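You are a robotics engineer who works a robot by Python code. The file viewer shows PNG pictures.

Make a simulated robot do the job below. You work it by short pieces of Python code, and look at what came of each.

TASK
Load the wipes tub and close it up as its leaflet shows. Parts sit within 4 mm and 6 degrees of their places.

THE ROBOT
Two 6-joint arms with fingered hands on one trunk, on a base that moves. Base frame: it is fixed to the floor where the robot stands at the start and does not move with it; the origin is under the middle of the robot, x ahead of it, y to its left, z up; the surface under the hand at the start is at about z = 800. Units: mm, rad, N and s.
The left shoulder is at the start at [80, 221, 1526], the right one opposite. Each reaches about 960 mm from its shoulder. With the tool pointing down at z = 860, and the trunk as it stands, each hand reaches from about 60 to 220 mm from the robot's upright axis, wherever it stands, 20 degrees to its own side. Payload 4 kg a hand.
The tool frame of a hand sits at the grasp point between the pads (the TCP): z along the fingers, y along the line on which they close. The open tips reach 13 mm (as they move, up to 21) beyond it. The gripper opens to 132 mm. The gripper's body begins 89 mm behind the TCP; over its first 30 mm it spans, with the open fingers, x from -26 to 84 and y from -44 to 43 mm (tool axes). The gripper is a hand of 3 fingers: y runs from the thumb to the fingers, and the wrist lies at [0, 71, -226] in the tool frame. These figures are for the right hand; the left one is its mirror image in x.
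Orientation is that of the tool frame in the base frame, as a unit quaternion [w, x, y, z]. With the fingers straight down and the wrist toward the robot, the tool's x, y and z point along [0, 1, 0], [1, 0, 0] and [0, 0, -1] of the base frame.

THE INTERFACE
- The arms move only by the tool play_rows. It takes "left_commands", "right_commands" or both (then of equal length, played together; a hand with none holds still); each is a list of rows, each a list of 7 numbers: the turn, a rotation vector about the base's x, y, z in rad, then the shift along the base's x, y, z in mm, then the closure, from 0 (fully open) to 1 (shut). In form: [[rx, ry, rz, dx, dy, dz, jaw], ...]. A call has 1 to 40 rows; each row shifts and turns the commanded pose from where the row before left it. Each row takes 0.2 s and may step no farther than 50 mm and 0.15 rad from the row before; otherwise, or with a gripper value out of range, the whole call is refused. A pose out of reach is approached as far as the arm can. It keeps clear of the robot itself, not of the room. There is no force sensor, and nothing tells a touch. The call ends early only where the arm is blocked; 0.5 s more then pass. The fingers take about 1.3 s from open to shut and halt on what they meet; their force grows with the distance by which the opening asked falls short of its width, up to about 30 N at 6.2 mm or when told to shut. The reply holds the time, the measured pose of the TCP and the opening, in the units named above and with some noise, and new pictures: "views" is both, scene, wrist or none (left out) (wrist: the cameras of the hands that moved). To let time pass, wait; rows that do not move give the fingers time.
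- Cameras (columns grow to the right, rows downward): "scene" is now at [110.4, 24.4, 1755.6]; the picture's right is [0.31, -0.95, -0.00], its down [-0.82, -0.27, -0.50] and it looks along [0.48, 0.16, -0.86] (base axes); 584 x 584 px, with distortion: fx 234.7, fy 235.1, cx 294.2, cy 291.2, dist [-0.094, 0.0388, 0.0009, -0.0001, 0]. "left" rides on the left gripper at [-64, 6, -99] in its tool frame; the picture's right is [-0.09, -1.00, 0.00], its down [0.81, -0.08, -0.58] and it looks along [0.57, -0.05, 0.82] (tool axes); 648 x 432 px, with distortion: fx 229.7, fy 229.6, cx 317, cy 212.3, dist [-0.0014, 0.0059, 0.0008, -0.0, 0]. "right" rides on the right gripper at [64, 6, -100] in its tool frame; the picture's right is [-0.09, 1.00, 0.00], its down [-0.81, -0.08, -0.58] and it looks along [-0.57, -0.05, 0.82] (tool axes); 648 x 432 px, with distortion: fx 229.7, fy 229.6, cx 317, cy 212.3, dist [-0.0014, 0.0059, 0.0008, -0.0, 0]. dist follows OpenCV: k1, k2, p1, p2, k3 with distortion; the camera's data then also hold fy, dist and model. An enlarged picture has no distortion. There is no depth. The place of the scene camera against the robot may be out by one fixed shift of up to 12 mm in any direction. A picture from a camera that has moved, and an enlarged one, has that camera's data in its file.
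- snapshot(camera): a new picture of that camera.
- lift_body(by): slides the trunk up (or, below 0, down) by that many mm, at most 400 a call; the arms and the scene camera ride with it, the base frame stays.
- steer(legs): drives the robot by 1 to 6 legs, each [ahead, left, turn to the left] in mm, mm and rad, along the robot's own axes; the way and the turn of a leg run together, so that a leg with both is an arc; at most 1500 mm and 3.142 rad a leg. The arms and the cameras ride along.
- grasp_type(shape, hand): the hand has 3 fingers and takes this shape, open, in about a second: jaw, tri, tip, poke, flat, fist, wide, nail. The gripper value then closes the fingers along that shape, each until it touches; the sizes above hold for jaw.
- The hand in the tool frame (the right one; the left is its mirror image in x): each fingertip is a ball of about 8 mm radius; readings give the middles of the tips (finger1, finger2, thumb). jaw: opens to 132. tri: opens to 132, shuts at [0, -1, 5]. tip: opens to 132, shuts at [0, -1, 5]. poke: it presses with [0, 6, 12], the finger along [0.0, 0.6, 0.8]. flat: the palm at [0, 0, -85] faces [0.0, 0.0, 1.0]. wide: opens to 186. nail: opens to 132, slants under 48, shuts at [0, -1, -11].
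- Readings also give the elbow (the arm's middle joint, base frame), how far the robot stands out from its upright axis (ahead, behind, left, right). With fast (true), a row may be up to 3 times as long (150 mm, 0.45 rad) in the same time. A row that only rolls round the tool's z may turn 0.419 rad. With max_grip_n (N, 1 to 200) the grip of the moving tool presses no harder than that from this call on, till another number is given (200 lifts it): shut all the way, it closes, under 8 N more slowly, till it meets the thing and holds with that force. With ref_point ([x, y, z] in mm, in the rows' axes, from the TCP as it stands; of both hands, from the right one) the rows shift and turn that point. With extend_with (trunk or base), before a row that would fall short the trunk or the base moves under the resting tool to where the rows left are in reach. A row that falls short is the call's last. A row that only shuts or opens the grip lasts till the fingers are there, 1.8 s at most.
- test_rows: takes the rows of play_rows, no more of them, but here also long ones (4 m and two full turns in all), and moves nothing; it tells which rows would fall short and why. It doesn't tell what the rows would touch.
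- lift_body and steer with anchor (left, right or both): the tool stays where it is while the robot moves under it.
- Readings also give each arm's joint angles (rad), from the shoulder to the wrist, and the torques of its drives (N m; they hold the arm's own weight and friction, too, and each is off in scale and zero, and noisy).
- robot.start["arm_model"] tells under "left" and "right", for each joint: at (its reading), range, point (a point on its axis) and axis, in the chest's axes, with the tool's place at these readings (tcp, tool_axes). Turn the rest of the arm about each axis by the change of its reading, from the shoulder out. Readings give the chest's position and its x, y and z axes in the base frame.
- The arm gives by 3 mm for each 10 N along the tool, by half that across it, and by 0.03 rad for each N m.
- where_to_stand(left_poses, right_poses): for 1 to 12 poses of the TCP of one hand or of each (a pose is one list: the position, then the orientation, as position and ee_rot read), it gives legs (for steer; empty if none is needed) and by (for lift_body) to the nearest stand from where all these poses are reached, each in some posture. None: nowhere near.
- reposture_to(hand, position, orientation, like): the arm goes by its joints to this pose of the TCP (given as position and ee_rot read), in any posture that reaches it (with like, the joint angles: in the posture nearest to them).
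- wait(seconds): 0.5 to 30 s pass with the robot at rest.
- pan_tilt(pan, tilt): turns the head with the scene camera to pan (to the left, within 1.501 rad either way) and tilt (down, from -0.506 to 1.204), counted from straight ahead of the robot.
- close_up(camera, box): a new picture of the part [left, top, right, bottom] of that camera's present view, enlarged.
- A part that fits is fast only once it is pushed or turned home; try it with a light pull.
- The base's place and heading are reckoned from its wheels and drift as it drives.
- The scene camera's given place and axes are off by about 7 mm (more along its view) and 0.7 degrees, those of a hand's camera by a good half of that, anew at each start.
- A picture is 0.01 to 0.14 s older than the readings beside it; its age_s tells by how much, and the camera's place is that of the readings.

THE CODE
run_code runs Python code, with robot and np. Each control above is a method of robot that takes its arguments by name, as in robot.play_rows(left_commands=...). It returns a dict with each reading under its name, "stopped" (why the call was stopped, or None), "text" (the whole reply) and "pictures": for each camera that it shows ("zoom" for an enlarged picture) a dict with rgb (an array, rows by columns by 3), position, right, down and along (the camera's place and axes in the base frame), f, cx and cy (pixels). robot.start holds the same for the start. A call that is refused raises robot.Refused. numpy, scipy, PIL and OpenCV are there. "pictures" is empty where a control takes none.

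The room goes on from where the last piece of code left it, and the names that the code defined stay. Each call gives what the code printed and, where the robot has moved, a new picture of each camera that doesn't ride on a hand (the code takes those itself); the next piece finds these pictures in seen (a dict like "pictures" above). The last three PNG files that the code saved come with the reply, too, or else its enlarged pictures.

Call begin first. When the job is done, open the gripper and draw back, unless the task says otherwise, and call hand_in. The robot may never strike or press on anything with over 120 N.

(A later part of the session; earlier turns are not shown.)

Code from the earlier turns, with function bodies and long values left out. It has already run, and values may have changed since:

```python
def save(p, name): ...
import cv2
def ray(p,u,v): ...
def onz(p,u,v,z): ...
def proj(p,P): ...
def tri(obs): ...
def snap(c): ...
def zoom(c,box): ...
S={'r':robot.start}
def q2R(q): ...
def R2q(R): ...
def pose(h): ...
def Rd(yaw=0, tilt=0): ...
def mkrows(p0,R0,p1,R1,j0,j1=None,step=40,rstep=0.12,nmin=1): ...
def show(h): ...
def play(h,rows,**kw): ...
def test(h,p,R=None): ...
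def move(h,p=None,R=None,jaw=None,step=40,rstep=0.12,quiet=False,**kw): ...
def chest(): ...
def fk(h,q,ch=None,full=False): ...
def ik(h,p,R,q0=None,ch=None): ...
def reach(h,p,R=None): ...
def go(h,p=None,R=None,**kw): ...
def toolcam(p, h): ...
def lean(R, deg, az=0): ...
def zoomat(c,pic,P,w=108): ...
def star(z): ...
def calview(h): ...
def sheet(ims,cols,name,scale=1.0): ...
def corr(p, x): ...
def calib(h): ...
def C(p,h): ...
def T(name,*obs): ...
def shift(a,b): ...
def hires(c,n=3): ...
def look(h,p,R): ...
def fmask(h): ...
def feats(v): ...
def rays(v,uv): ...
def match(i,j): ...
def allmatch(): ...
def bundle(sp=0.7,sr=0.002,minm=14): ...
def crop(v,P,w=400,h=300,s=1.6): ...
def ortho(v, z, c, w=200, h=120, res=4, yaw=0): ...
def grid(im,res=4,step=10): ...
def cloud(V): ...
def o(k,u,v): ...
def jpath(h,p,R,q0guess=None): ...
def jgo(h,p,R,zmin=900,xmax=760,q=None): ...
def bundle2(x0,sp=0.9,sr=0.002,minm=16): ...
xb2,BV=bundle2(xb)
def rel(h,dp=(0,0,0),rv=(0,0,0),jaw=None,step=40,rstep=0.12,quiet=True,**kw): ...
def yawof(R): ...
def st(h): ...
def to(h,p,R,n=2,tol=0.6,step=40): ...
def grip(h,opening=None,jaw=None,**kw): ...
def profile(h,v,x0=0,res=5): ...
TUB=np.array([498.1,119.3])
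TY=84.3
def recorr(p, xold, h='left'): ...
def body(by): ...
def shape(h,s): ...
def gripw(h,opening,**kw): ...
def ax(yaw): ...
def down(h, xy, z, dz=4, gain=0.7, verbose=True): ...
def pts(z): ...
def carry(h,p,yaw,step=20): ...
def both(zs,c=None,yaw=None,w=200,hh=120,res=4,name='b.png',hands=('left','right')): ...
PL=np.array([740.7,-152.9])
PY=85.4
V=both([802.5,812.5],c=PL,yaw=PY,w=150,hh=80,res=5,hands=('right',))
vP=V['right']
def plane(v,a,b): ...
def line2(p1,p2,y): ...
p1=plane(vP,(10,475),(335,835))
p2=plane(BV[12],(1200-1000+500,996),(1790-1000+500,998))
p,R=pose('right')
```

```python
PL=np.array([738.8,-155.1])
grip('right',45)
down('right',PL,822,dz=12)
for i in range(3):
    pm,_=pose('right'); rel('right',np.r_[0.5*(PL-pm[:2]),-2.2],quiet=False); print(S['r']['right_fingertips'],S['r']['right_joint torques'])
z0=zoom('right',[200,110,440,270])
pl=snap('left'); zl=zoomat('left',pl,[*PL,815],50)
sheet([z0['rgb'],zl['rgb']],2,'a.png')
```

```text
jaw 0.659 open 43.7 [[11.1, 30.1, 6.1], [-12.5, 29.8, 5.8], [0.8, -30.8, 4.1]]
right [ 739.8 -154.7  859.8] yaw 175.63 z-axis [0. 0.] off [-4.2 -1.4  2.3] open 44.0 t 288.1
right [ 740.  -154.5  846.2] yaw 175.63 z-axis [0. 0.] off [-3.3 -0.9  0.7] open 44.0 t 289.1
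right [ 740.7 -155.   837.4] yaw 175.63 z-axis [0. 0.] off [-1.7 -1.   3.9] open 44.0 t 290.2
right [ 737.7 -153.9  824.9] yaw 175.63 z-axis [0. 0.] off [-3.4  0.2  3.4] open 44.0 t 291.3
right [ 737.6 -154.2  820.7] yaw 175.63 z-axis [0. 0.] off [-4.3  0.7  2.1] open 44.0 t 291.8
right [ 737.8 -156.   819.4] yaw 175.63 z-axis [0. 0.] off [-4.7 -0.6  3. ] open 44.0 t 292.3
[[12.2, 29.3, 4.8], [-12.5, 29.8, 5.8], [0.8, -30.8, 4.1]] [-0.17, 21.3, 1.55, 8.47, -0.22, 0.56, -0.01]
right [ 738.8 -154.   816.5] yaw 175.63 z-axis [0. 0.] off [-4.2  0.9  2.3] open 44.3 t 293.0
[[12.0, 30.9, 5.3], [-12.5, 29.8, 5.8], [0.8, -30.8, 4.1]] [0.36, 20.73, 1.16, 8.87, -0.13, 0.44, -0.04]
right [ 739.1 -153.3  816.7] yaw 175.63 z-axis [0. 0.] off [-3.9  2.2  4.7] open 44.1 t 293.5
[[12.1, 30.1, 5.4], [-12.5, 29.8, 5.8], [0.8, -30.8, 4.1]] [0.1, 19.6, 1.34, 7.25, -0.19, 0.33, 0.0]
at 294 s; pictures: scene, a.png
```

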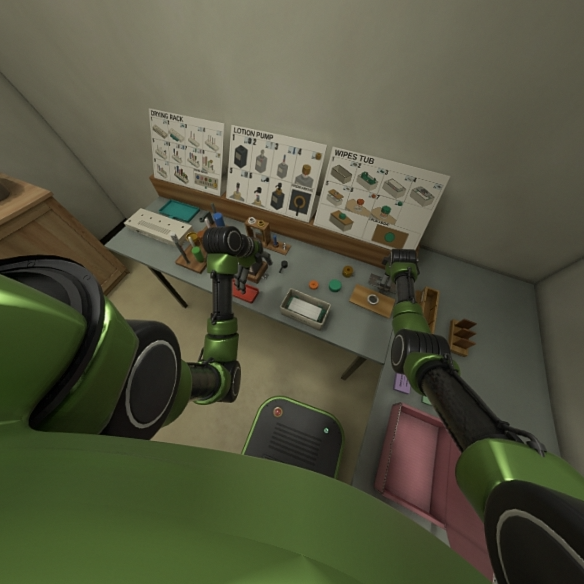

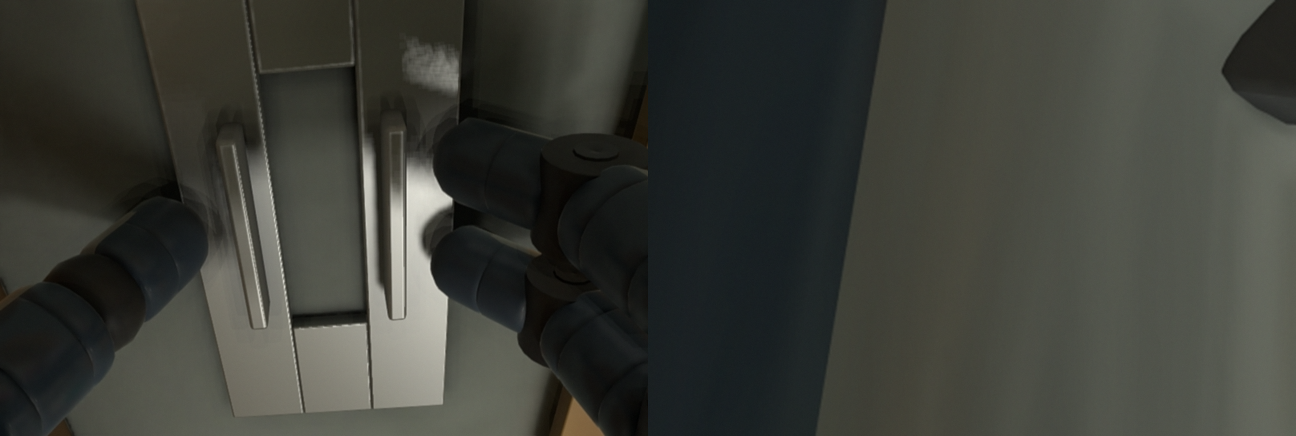

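```python
rel('right',[0,-0.7,1.5],quiet=False)
grip('right',jaw=1.0,max_grip_n=16); st('right')
z1=zoom('right',[200,110,440,270])
rel('right',[0,0,10],step=2.5,quiet=False); print(S['r']['right_fingertips'])
z2=zoom('right',[200,110,440,270])
S['r']=robot.wait(seconds=2)
z3=zoom('right',[200,110,440,270])
sheet([z0['rgb'],z1['rgb'],z2['rgb'],z3['rgb']],2,'a.png')
```

```text
right [ 739.6 -153.5  816.7] yaw 175.63 z-axis [-0.003  0.   ] off [-3.4  2.7  3.2] open 44.5 t 293.9
jaw 1.000 open 36.2 [[12.8, 28.9, 6.9], [-11.7, 28.9, 4.7], [-0.2, -25.4, 4.9]]
right [ 739.7 -155.6  817.8] yaw 175.54 z-axis [0. 0.] off [-3.3  0.6  4.3] open 36.2 t 294.8
right [ 739.2 -158.1  826. ] yaw 175.63 z-axis [-0.003  0.   ] off [-3.8 -1.9  2.5] open 37.5 t 296.0
[[12.3, 29.4, 5.1], [-11.7, 28.9, 4.7], [-0.2, -25.4, 4.2]]
at 298 s; pictures: scene, a.png
```

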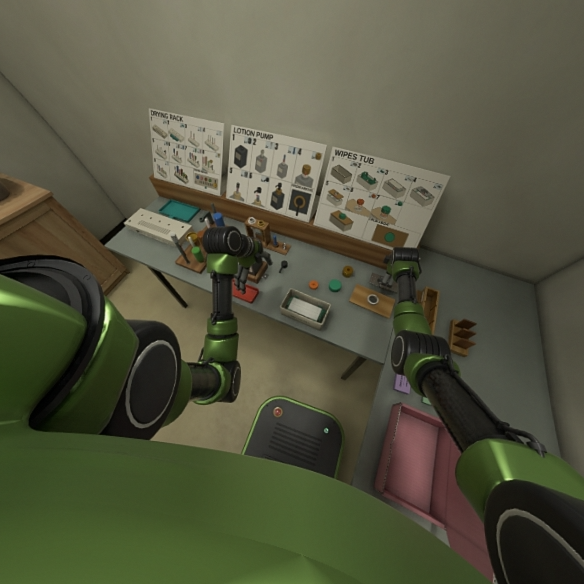

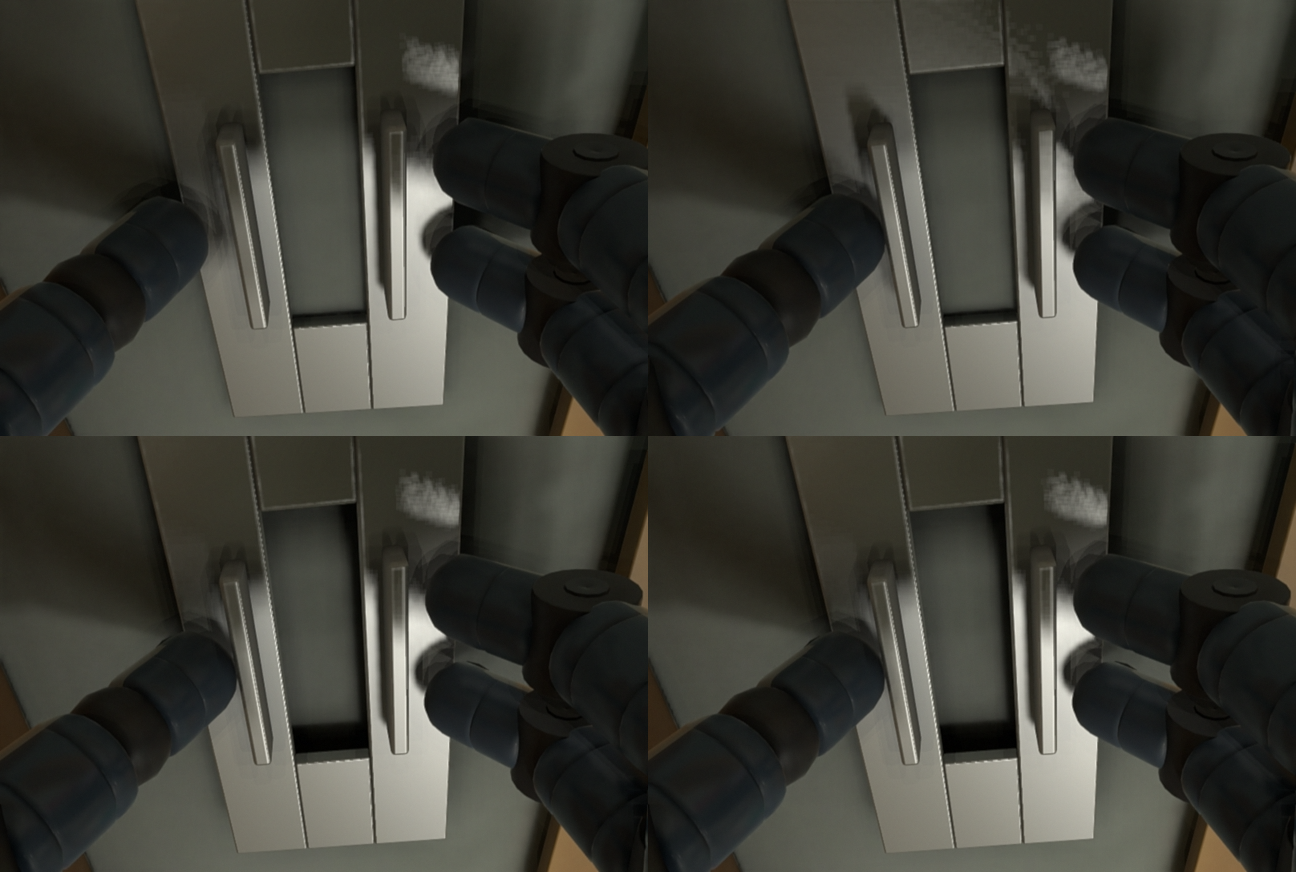

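```python
rel('right',[0,0,-9.5],step=2.5,quiet=False)
grip('right',46)
rel('right',[0,0,14],step=4,quiet=False)
grip('right',38)
z0=zoom('right',[200,110,440,270])
rel('right',[0,0,-12],step=2,quiet=False); print(S['r']['right_fingertips'])
z1=zoom('right',[200,110,440,270])
sheet([z0['rgb'],z1['rgb']],2,'a.png')
```

```text
right [ 739.8 -157.5  817. ] yaw 175.54 z-axis [-0.004  0.002] off [-3.2 -1.3  3. ] open 37.5 t 299.1
jaw 0.651 open 47.4 [[11.3, 29.9, 5.4], [-12.3, 31.8, 4.3], [0.3, -33.4, 4.3]]
right [ 738.1 -156.1  829.5] yaw 175.54 z-axis [-0.004  0.002] off [-4.9  0.1  1.5] open 47.3 t 301.5
jaw 0.712 open 38.6 [[12.5, 27.0, 5.3], [-11.7, 26.0, 4.9], [-0.4, -28.0, 3.9]]
right [ 739.6 -155.8  819.3] yaw 175.54 z-axis [-0.004  0.002] off [-3.4  0.4  3.3] open 37.9 t 304.4
[[12.5, 27.0, 5.3], [-11.9, 26.9, 5.7], [-0.4, -28.0, 3.9]]
at 304 s; pictures: scene, a.png
```

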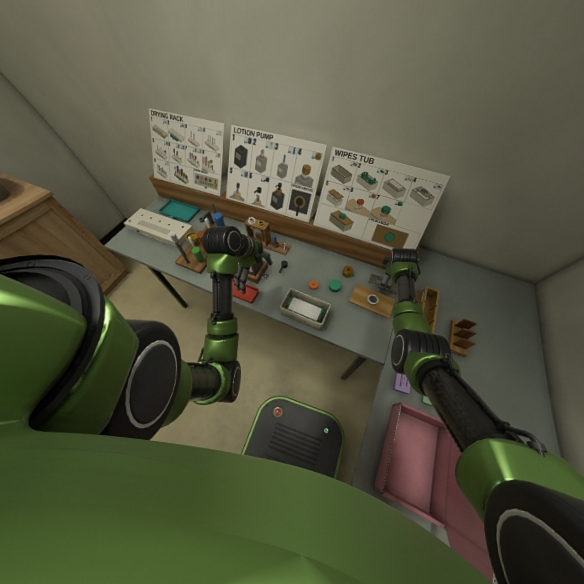

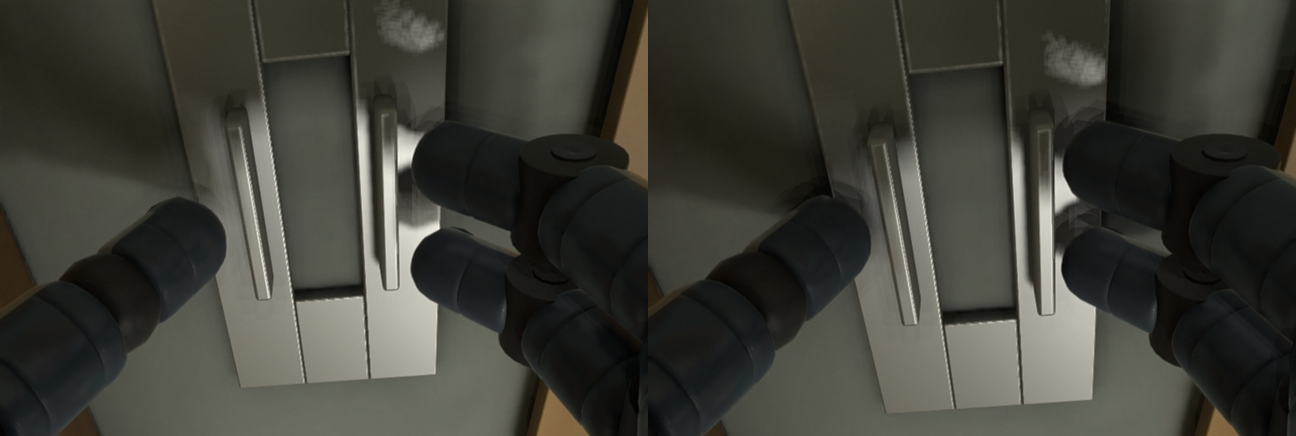

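```python
rel('right',[0,0,-1],quiet=False)
grip('right',jaw=1.0,max_grip_n=16); st('right')
z1=zoom('right',[200,110,440,270])
rel('right',[0,0,9],step=2.5,quiet=False); print(S['r']['right_fingertips'])
z2=zoom('right',[200,110,440,270])
play('right',[[0,0,0,0,0,10,1],[0,0,0,0,0,-10,1],[0,0,0,0,0,10,1],[0,0,0,0,0,-10,1],[0,0,0,0,0,0,1]])
S['r']=robot.wait(seconds=2); st('right'); print(S['r']['right_fingertips'])
z3=zoom('right',[200,110,440,270])
sheet([z1['rgb'],z2['rgb'],z3['rgb']],2,'a.png')
```

```text
right [ 739.8 -155.8  819.1] yaw 175.54 z-axis [-0.004  0.002] off [-3.2  0.4  4.1] open 38.2 t 304.8
jaw 1.000 open 33.0 [[12.2, 24.0, 4.5], [-11.5, 24.5, 4.9], [-0.5, -24.6, 3.8]]
right [ 741.2 -155.9  818.2] yaw 175.54 z-axis [-0.004  0.002] off [-1.8  0.3  3.2] open 33.0 t 305.8
right [ 739.8 -155.5  826.3] yaw 175.54 z-axis [-0.004  0.002] off [-3.2  0.7  2.3] open 33.2 t 307.0
[[12.2, 24.0, 4.5], [-11.5, 24.5, 4.9], [-0.5, -24.6, 3.8]]
right [ 740.2 -156.7  827.5] yaw 175.54 z-axis [-0.004  0.002] off [-2.8 -0.5  3.5] open 33.2 t 310.3
[[12.2, 24.0, 4.5], [-11.5, 24.5, 4.9], [-0.5, -24.6, 3.8]]
at 310 s; pictures: scene, a.png
```

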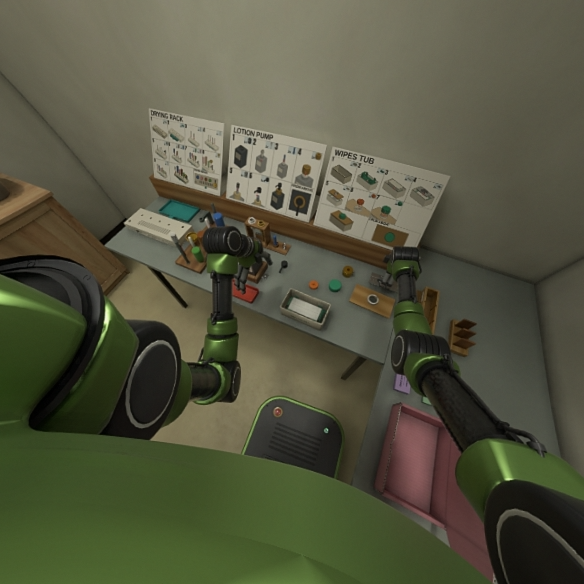

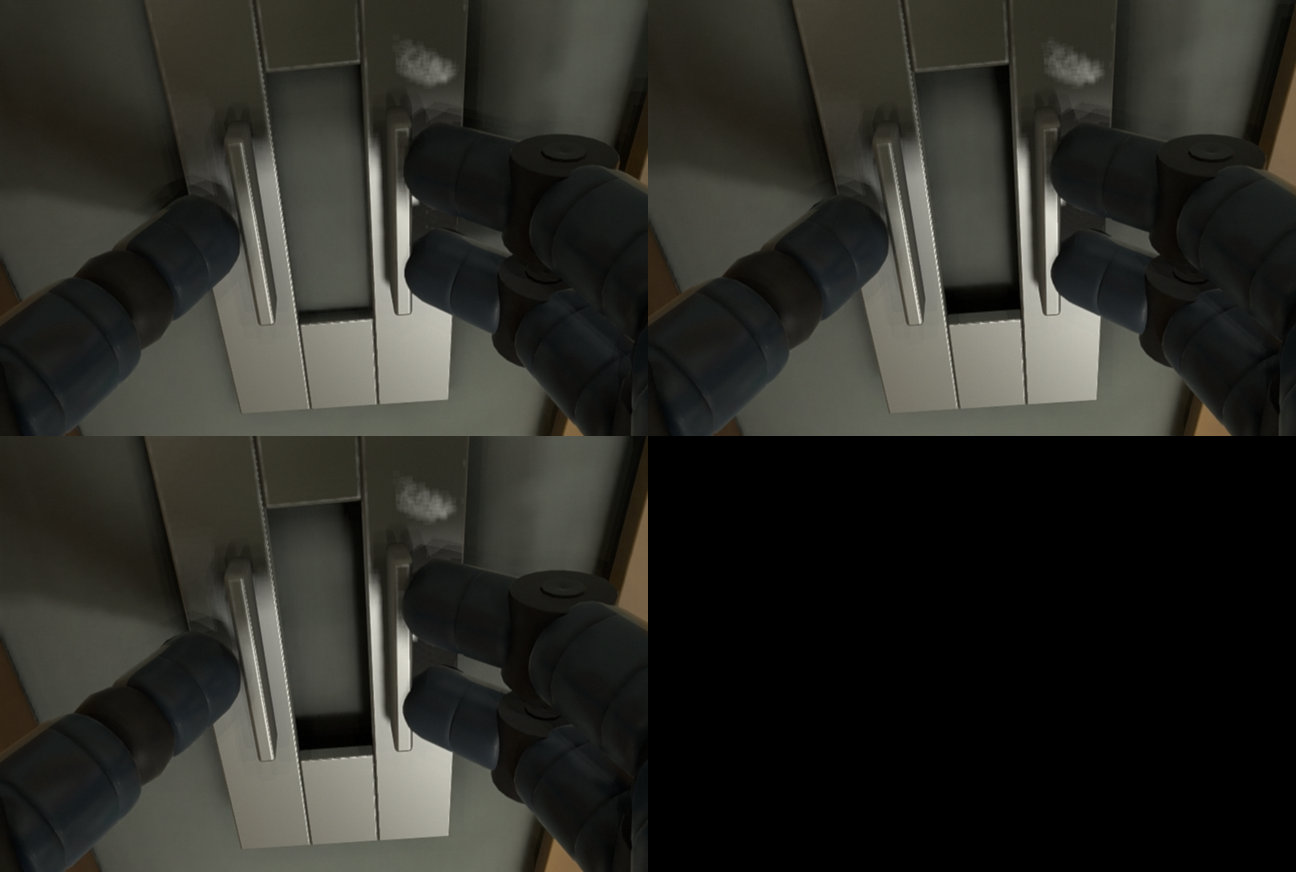

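```python
rel('right',[-8,0,75],step=12,quiet=False)
go('left',[515,310,965],Rd(170))
carry('right',[*TUB,905],TY+90)
down('right',TUB,886,dz=10)
S['r']=robot.wait(seconds=0.5); st('right')
V=both([pose('right')[0][2]-15.3,849.5,862],w=180,hh=110,res=3.5)
```

```text
right [ 731.  -156.4  898.5] yaw 175.54 z-axis [-0.001  0.002] off [-4.  -0.2 -0.5] open 0.0 t 312.3
left pos [511.3 311.6 964.4] err [-3.7  1.6 -0.6] rerr [-0.2 -0.1 -0.3] open 126.1 t 313.3 stopped None
right [497.  118.3 906.7] yaw 174.09 z-axis [-0.003  0.006] off [-4.9 -1.2  1.4] open 0.0 t 317.7
right [497.2 119.4 895.5] yaw 174.09 z-axis [-0.003  0.006] off [-5.4 -0.8  0.2] open 0.0 t 318.7
right [499.4 118.3 886. ] yaw 174.09 z-axis [-0.003  0.006] off [-3.9 -1.9  0.2] open 0.0 t 319.5
right [499.4 118.3 885.9] yaw 174.09 z-axis [-0.003  0.006] off [-3.9 -1.9  0.1] open 0.0 t 320.0
at 320 s; pictures: scene, b.png
```

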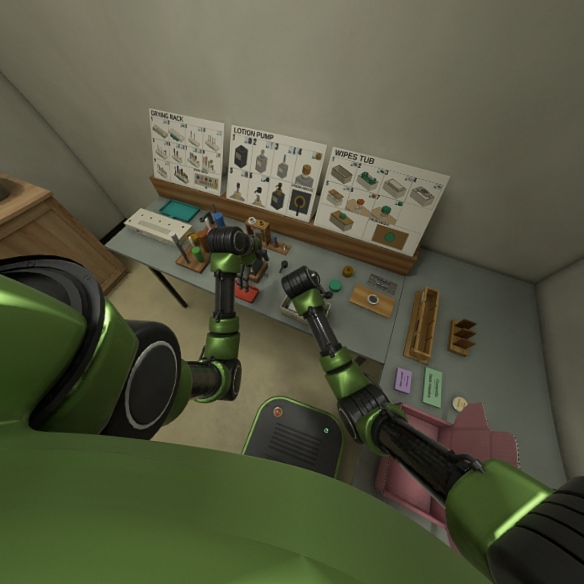

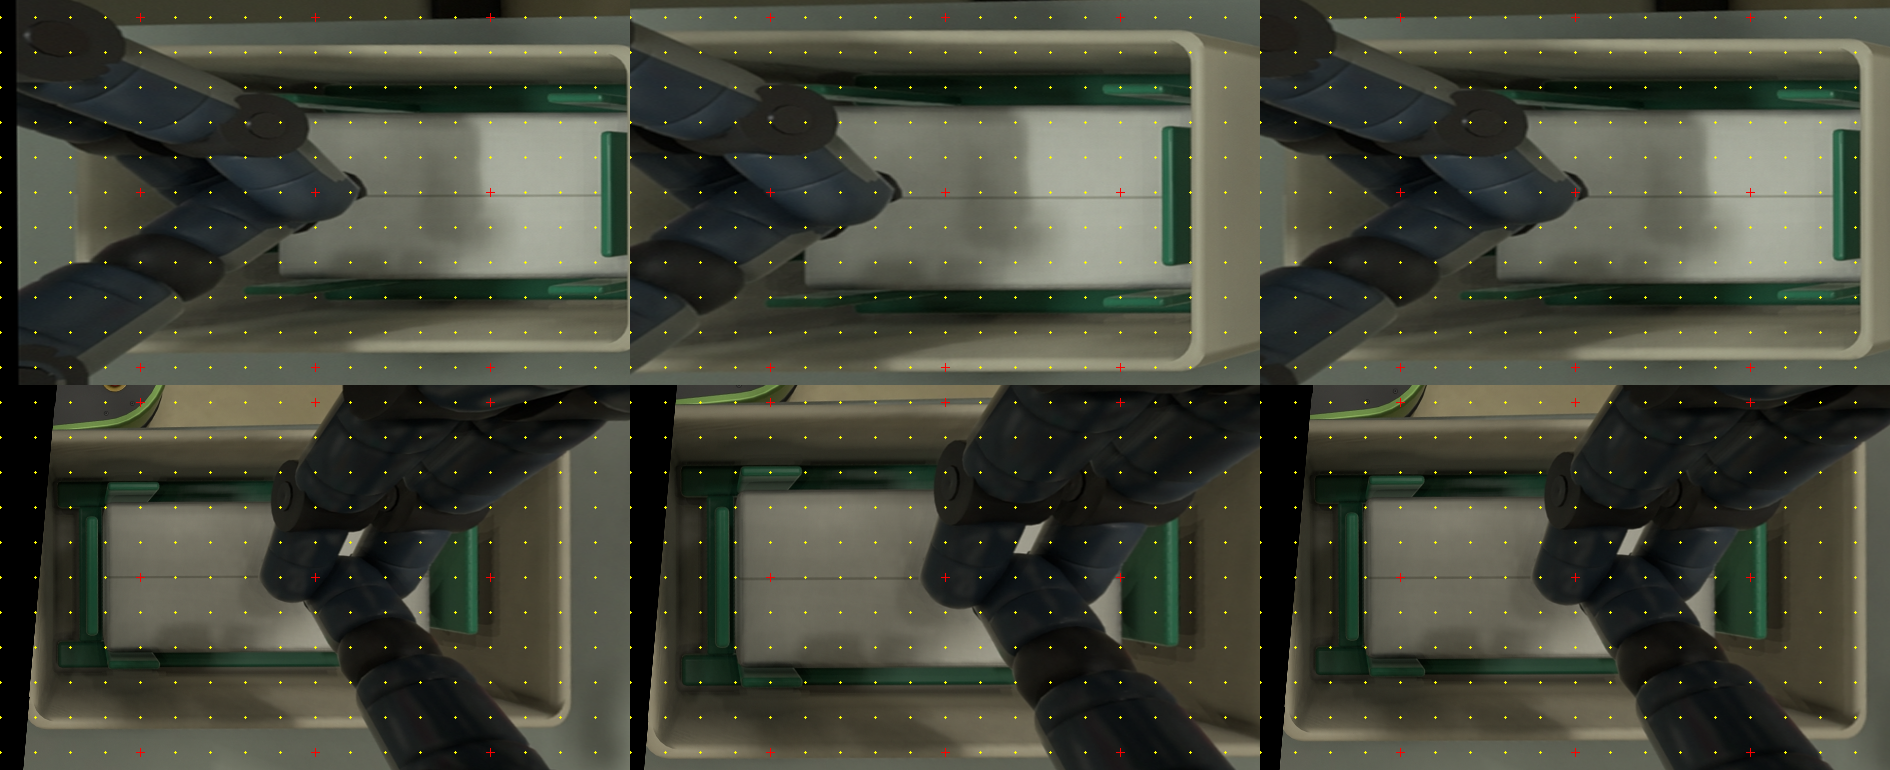

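```python
rel('right',[0,0,30])
grip('right',56)
go('right',[725,-150,890],Rd(175.4),quiet=True); st('right')
S['r']=robot.wait(seconds=0.5)
V=both([803,813],c=PL,yaw=PY,w=170,hh=110,res=4.5,hands=('right',))
save(snap('right'),'a.png')
```

```text
jaw 0.575 open 55.3 [[11.8, 35.7, 4.7], [-11.3, 35.6, 4.9], [0.1, -36.9, 4.6]]
right [ 717.1 -153.   892.7] yaw 175.22 z-axis [-0.005  0.003] off [-7.9 -3.   2.7] open 55.3 t 324.2
at 325 s; pictures: scene, b.png, a.png
```

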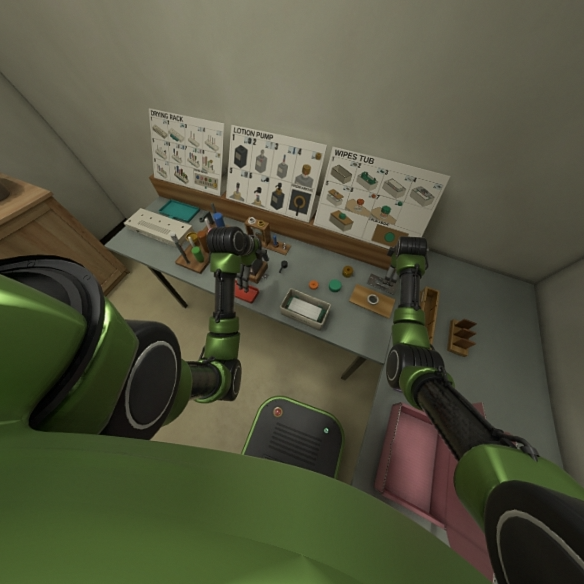

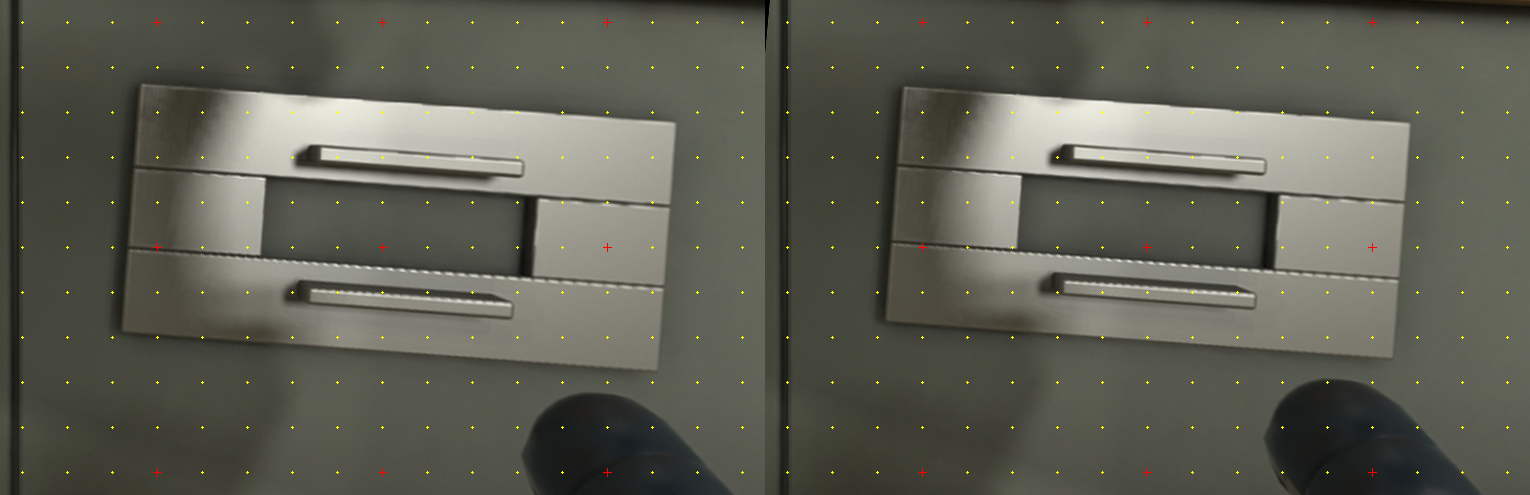

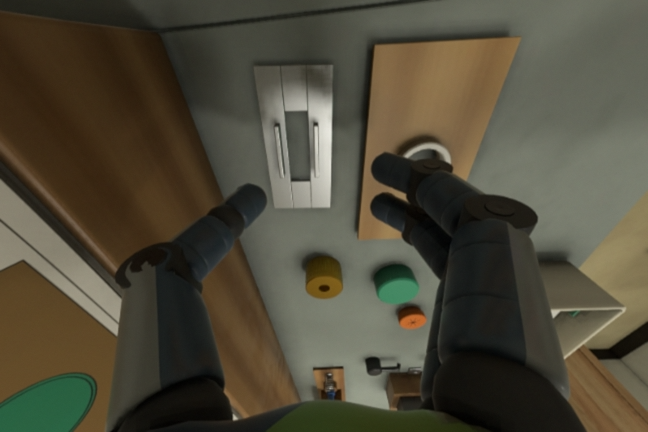

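```python
pex,pey=ax(PY); PL=PL+3.7*pex[:2]+4.4*pey[:2]; PY=PY-4.2; print(PL,PY)
grip('right',39)
to('right',[*PL,850],Rd(PY+90))
down('right',PL,830,dz=10)
V=both([803,813],c=PL,yaw=PY,w=150,hh=80,res=5,hands=('right',))
print(pose('right')[0])
```

```text
[ 734.711 -151.059] 81.2
jaw 0.704 open 37.3 [[11.9, 24.5, 5.0], [-11.6, 26.3, 5.2], [-1.0, -24.3, 2.8]]
right [ 735.1 -149.5  850.7] yaw 171.08 z-axis [ 0.003 -0.003] off [-5.2 -1.   3.1] open 38.8 t 328.0
right [ 735.9 -150.9  839.4] yaw 171.08 z-axis [ 0.003 -0.003] off [-4.2 -1.3  1.8] open 38.8 t 329.1
right [ 735.4 -150.7  828.7] yaw 171.08 z-axis [ 0.003 -0.003] off [-3.8 -1.   0.5] open 38.8 t 330.0
[ 735.4 -150.7  828.7]
at 330 s; pictures: scene, b.png
```

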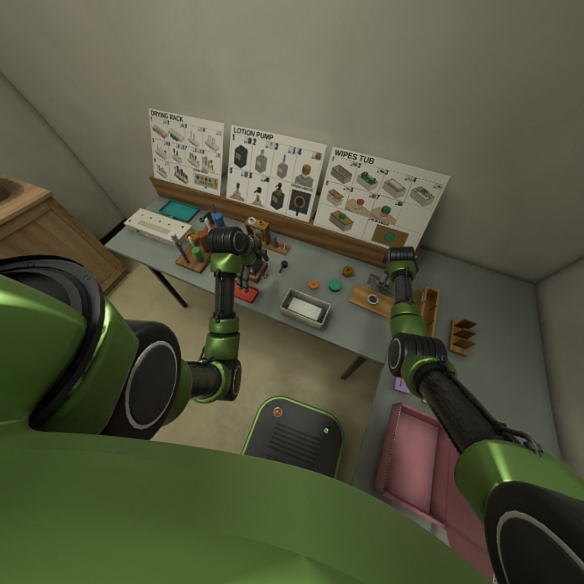

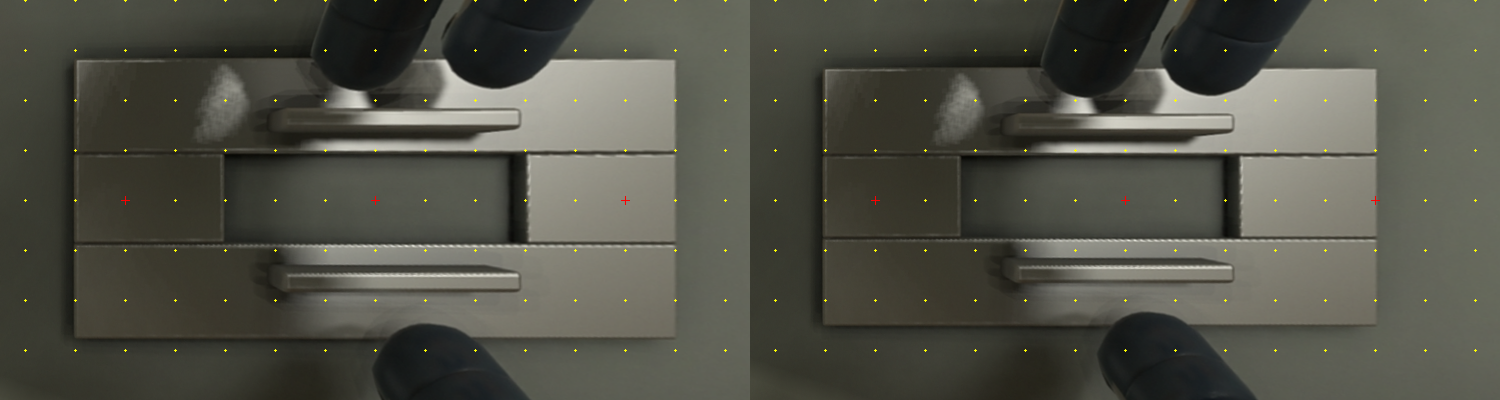

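```python
rel('right',[-0.6,0,-9],step=2,quiet=False)
rel('right',[0,0,-5.5],step=1.5,quiet=False); print(S['r']['right_fingertips'],S['r']['right_joint torques'])
z0=zoom('right',[200,110,440,270])
grip('right',jaw=1.0,max_grip_n=26); st('right')
z1=zoom('right',[200,110,440,270])
rel('right',[0,0,12],step=2.5,quiet=False); print(S['r']['right_fingertips'])
z2=zoom('right',[200,110,440,270])
if S['r']['right_opening']>25:
    play('right',[[0,0,0,0,0,16,1],[0,0,0,0,0,-16,1],[0,0,0,0,0,0,1],[0,0,0,0,16,0,1],[0,0,0,0,-16,0,1],[0,0,0,0,0,0,1],[0,0,0,0,0,16,1],[0,0,0,0,0,-16,1],[0,0,0,0,0,0,1]])
    S['r']=robot.wait(seconds=8); st('right'); print(S['r']['right_fingertips'])
z3=zoom('right',[200,110,440,270])
sheet([z0['rgb'],z1['rgb'],z2['rgb'],z3['rgb']],2,'a.png')
```

```text
right [ 734.8 -149.7  819.3] yaw 171.08 z-axis [ 0.003 -0.003] off [-3.8 -0.   0.1] open 38.8 t 331.5
right [ 735.1 -149.8  818.1] yaw 171.08 z-axis [0.    0.003] off [-3.5 -0.1  4.4] open 39.3 t 332.5
[[12.7, 27.3, 5.3], [-11.7, 28.1, 5.6], [0.1, -29.1, 4.5]] [-0.4, 16.28, 1.27, 6.02, -0.15, 0.46, 0.0]
jaw 1.000 open 32.8 [[11.5, 22.9, 5.2], [-12.1, 23.4, 5.8], [-0.1, -26.4, 4.3]]
right [ 735.1 -149.7  817.8] yaw 171.08 z-axis [-0.001  0.002] off [-3.5 -0.   4.1] open 32.8 t 333.7
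right [ 733.6 -150.4  825.8] yaw 170.92 z-axis [ 0.001 -0.002] off [-5.  -0.7  0.1] open 32.6 t 335.3
[[11.5, 22.9, 5.2], [-12.2, 23.7, 4.5], [-0.1, -26.4, 4.3]]
right [ 735.8 -152.1  826. ] yaw 170.92 z-axis [ 0.001 -0.002] off [-2.8 -2.4  0.3] open 32.6 t 345.5
[[11.5, 22.9, 5.2], [-11.8, 23.1, 5.3], [-0.1, -26.4, 4.3]]
at 346 s; pictures: scene, a.png
```

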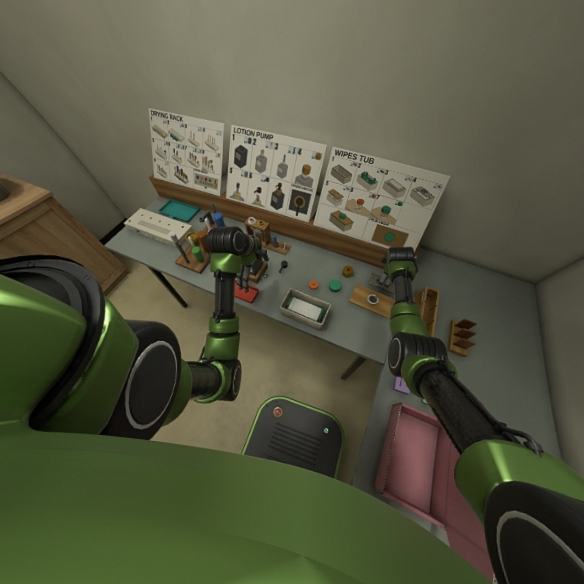

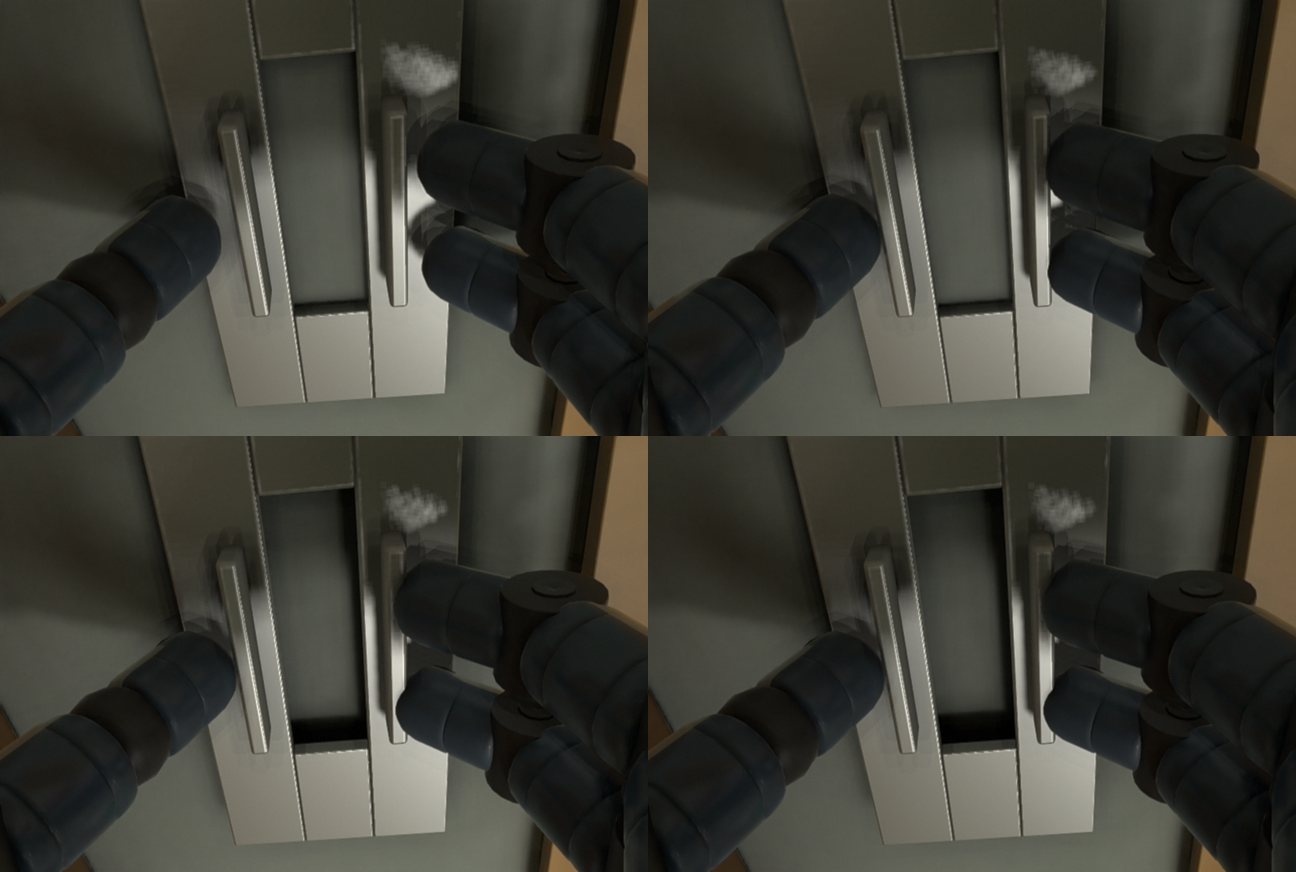

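```python
def held(h,lo):
    o=S['r'][h+'_opening']
    if o<lo: raise RuntimeError('lost it: opening %.1f'%o)
def creep(h,dp,lo,leg=25,step=6,rv=(0,0,0)):
    dp=np.array(dp,float); n=int(np.ceil(np.linalg.norm(dp)/leg))
    for i in range(n):
        rel(h,dp/n,rv=np.array(rv)/n,step=step); held(h,lo)
    st(h)
creep('right',[0,0,22],28,leg=11,step=3)
z4=zoom('right',[200,110,440,270])
pm,Rm=pose('right')
creep('right',[495-pm[0],-75-pm[1],0],28,leg=65,step=10,rv=[0,0,np.radians(TY+90-yawof(Rm))])
z5=zoom('right',[200,110,440,270])
creep('right',[0,0,888-pose('right')[0][2]],28,leg=14,step=3.5)
z6=zoom('right',[200,110,440,270])
sheet([z3['rgb'],z4['rgb'],z5['rgb'],z6['rgb']],2,'a.png')
```

```text
right [ 733.2 -150.4  848.5] yaw 170.92 z-axis [ 0.001 -0.002] off [-5.4 -0.7  0.8] open 32.6 t 347.9
Traceback (most recent call last):
  File "code86", line 13, in <module>
    creep('right',[495-pm[0],-75-pm[1],0],28,leg=65,step=10,rv=[0,0,np.radians(TY+90-yawof(Rm))])
    ~~~~~^^^^^^^^^^^^^^^^^^^^^^^^^^^^^^^^^^^^^^^^^^^^^^^^^^^^^^^^^^^^^^^^^^^^^^^^^^^^^^^^^^^^^^^^
  File "code86", line 8, in creep
    rel(h,dp/n,rv=np.array(rv)/n,step=step); held(h,lo)
                                             ~~~~^^^^^^
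  File "code86", line 4, in held
    if o<lo: raise RuntimeError('lost it: opening %.1f'%o)
             ^^^^^^^^^^^^^^^^^^^^^^^^^^^^^^^^^^^^^^^^^^^^^
RuntimeError: lost it: opening 0.0
at 352 s; pictures: scene, 933_zoom.png
```

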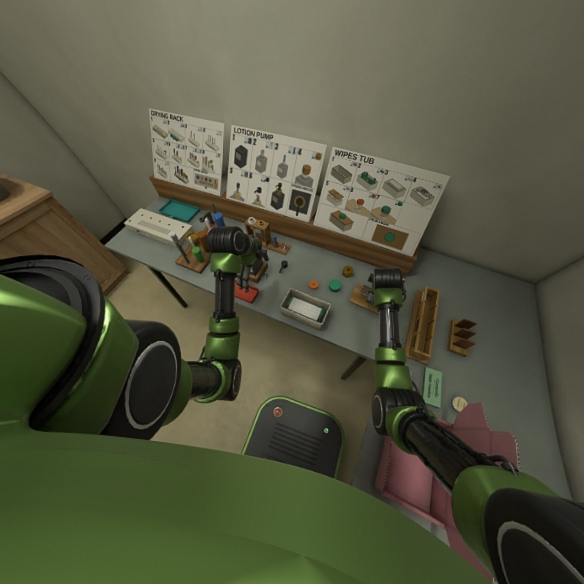

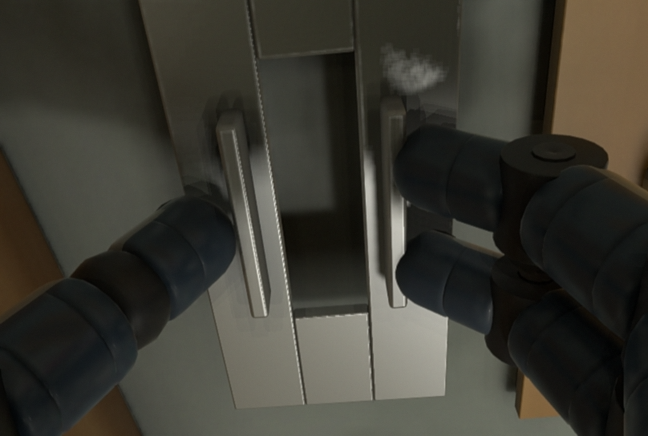

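```python
st('right')
rel('right',[0,0,45],step=12,quiet=False)
grip('right',90)
S['r']=robot.wait(seconds=0.5)
v=C(hires('right'),'right'); vQ=v; save(v,'a.png')
```

```text
right [ 617.5 -113.4  849.2] yaw 172.87 z-axis [-0.    -0.003] off [-2.  -1.4  1.5] open 0.0 t 351.7
right [ 615.  -114.4  893.4] yaw 172.87 z-axis [-0.    -0.003] off [-4.5 -2.4  0.7] open 0.0 t 353.1
jaw 0.317 open 90.2 [[13.0, 52.7, 6.3], [-12.1, 52.9, 5.7], [0.1, -54.7, 4.0]]
at 355 s; pictures: scene, a.png
```

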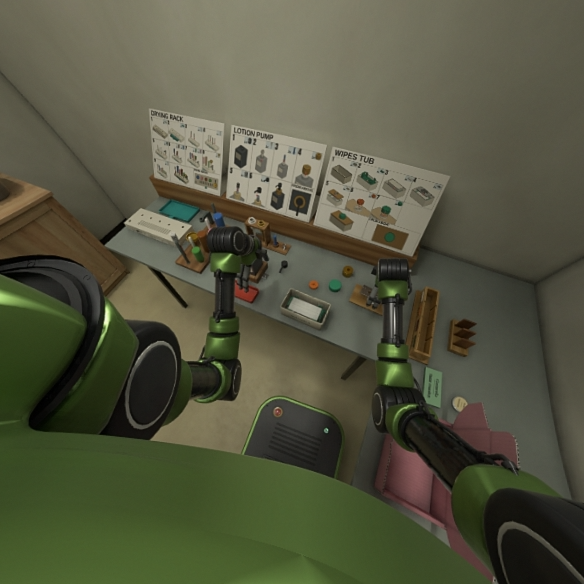

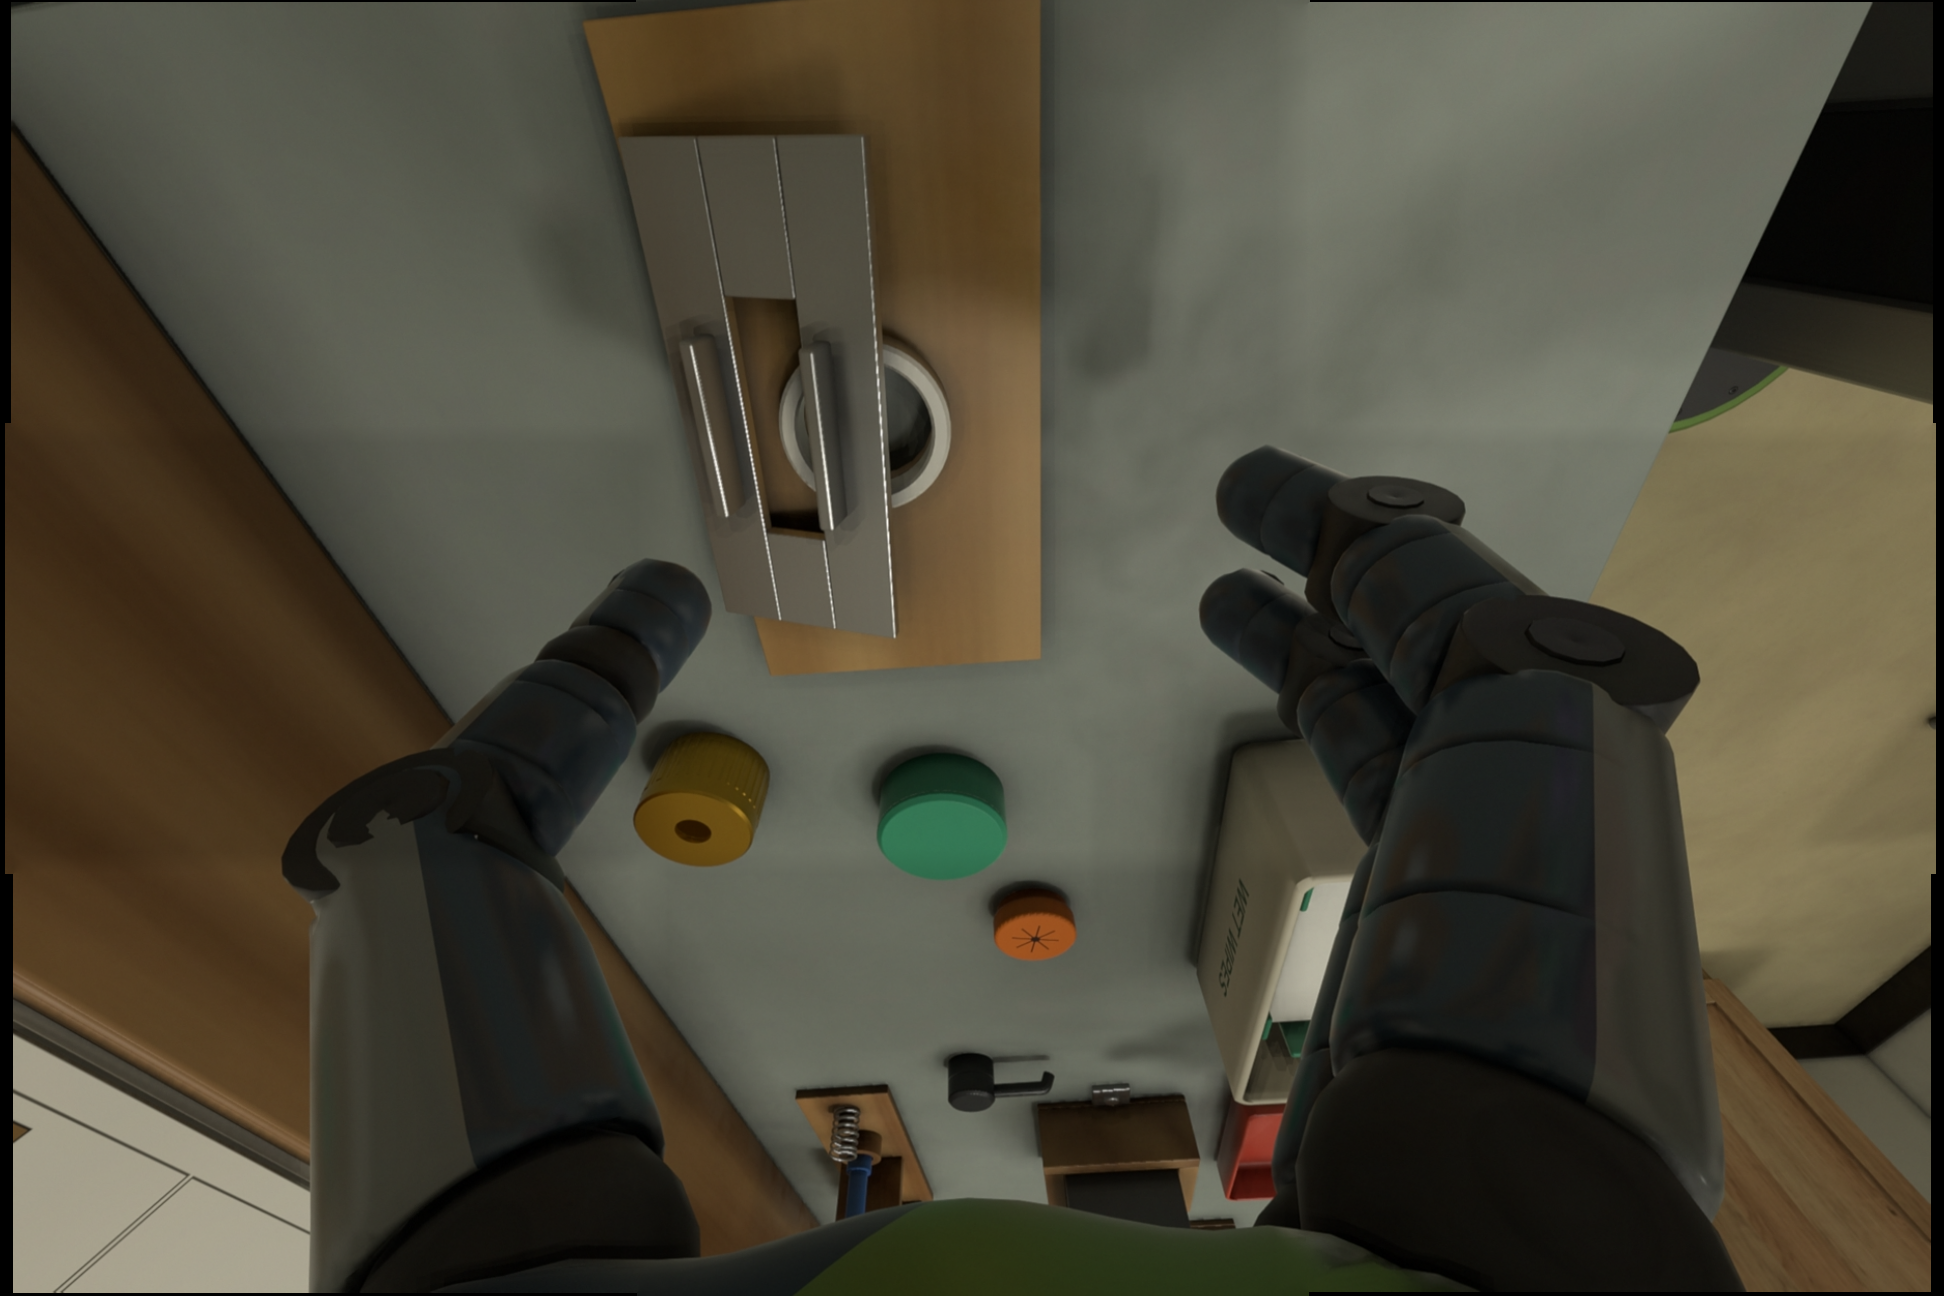

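```python
# right hand in free air in front of the left camera, fingers seen from the side
go('right',[515,20,905],Rd(170),quiet=True)
go('left',[520,260,950],lean(Rd(170),25,-95),quiet=True)
st('right');st('left')
ims=[];PR={}
for s,ops in (('jaw',(33,)),('nail',(44,33,20))):
    shape('right',s)
    for op in ops:
        grip('right',op); S['r']=robot.wait(seconds=0.5)
        p,R=pose('right'); pl=snap('left'); z=C(zoomat('left',pl,p+[0,0,15],120),'left')
        a=np.arange(-70*5,70*5)/5; b=np.arange(-55*5,25*5)/5; A,B=np.meshgrid(a,b)
        P=p+R.apply(np.stack([np.where(A>0,-12,0),A,B],-1).reshape(-1,3)); uv=proj(z,P).reshape(A.shape+(2,)).astype(np.float32)
        im=(255*(cv2.remap(z['rgb'],uv[...,0],uv[...,1],cv2.INTER_CUBIC)/255.)**0.6).astype(np.uint8)
        for y in range(-70,70,10):
            for zz in range(-50,25,10): cv2.drawMarker(im,((y+70)*5,(zz+55)*5),(255,0,0) if y==0 or zz==0 else (255,255,0),cv2.MARKER_CROSS,4,1)
        for t in S['r']['right_fingertips']: cv2.circle(im,(int((t[1]+70)*5),int((t[2]+55)*5)),40,(0,255,255),1)
        ims.append(im)
sheet(ims,2,'a.png'); save(pl,'b.png')
```

```text
right [514.6  20.5 906.7] yaw 169.77 z-axis [ 0.001 -0.002] off [-0.4  0.5  1.7] open 90.3 t 357.7
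left [516.4 259.9 951.4] yaw 170.55 z-axis [-0.04  -0.426] off [-3.6 -0.1  1.4] open 126.1 t 357.7
jaw 131.1 [[11.8, 74.2, 4.7], [-11.5, 73.3, 5.1], [0.0, -75.1, 4.7]]
jaw 0.750 open 31.3 [[12.2, 23.4, 5.6], [-12.0, 22.9, 5.4], [-0.2, -24.0, 4.2]]
nail 131.3 [[11.8, 72.0, 5.4], [-12.6, 73.5, 5.8], [-0.5, -73.7, 4.4]]
jaw 0.666 open 43.5 [[11.9, 30.0, -11.5], [-11.7, 28.8, -11.5], [0.3, -31.3, -11.4]]
jaw 0.750 open 31.0 [[12.1, 22.6, -11.0], [-12.4, 23.7, -10.7], [0.0, -22.0, -12.8]]
jaw 0.848 open 21.6 [[12.1, 19.0, -10.9], [-12.3, 17.6, -11.4], [-0.1, -18.9, -11.8]]
at 368 s; pictures: scene, a.png, b.png
```

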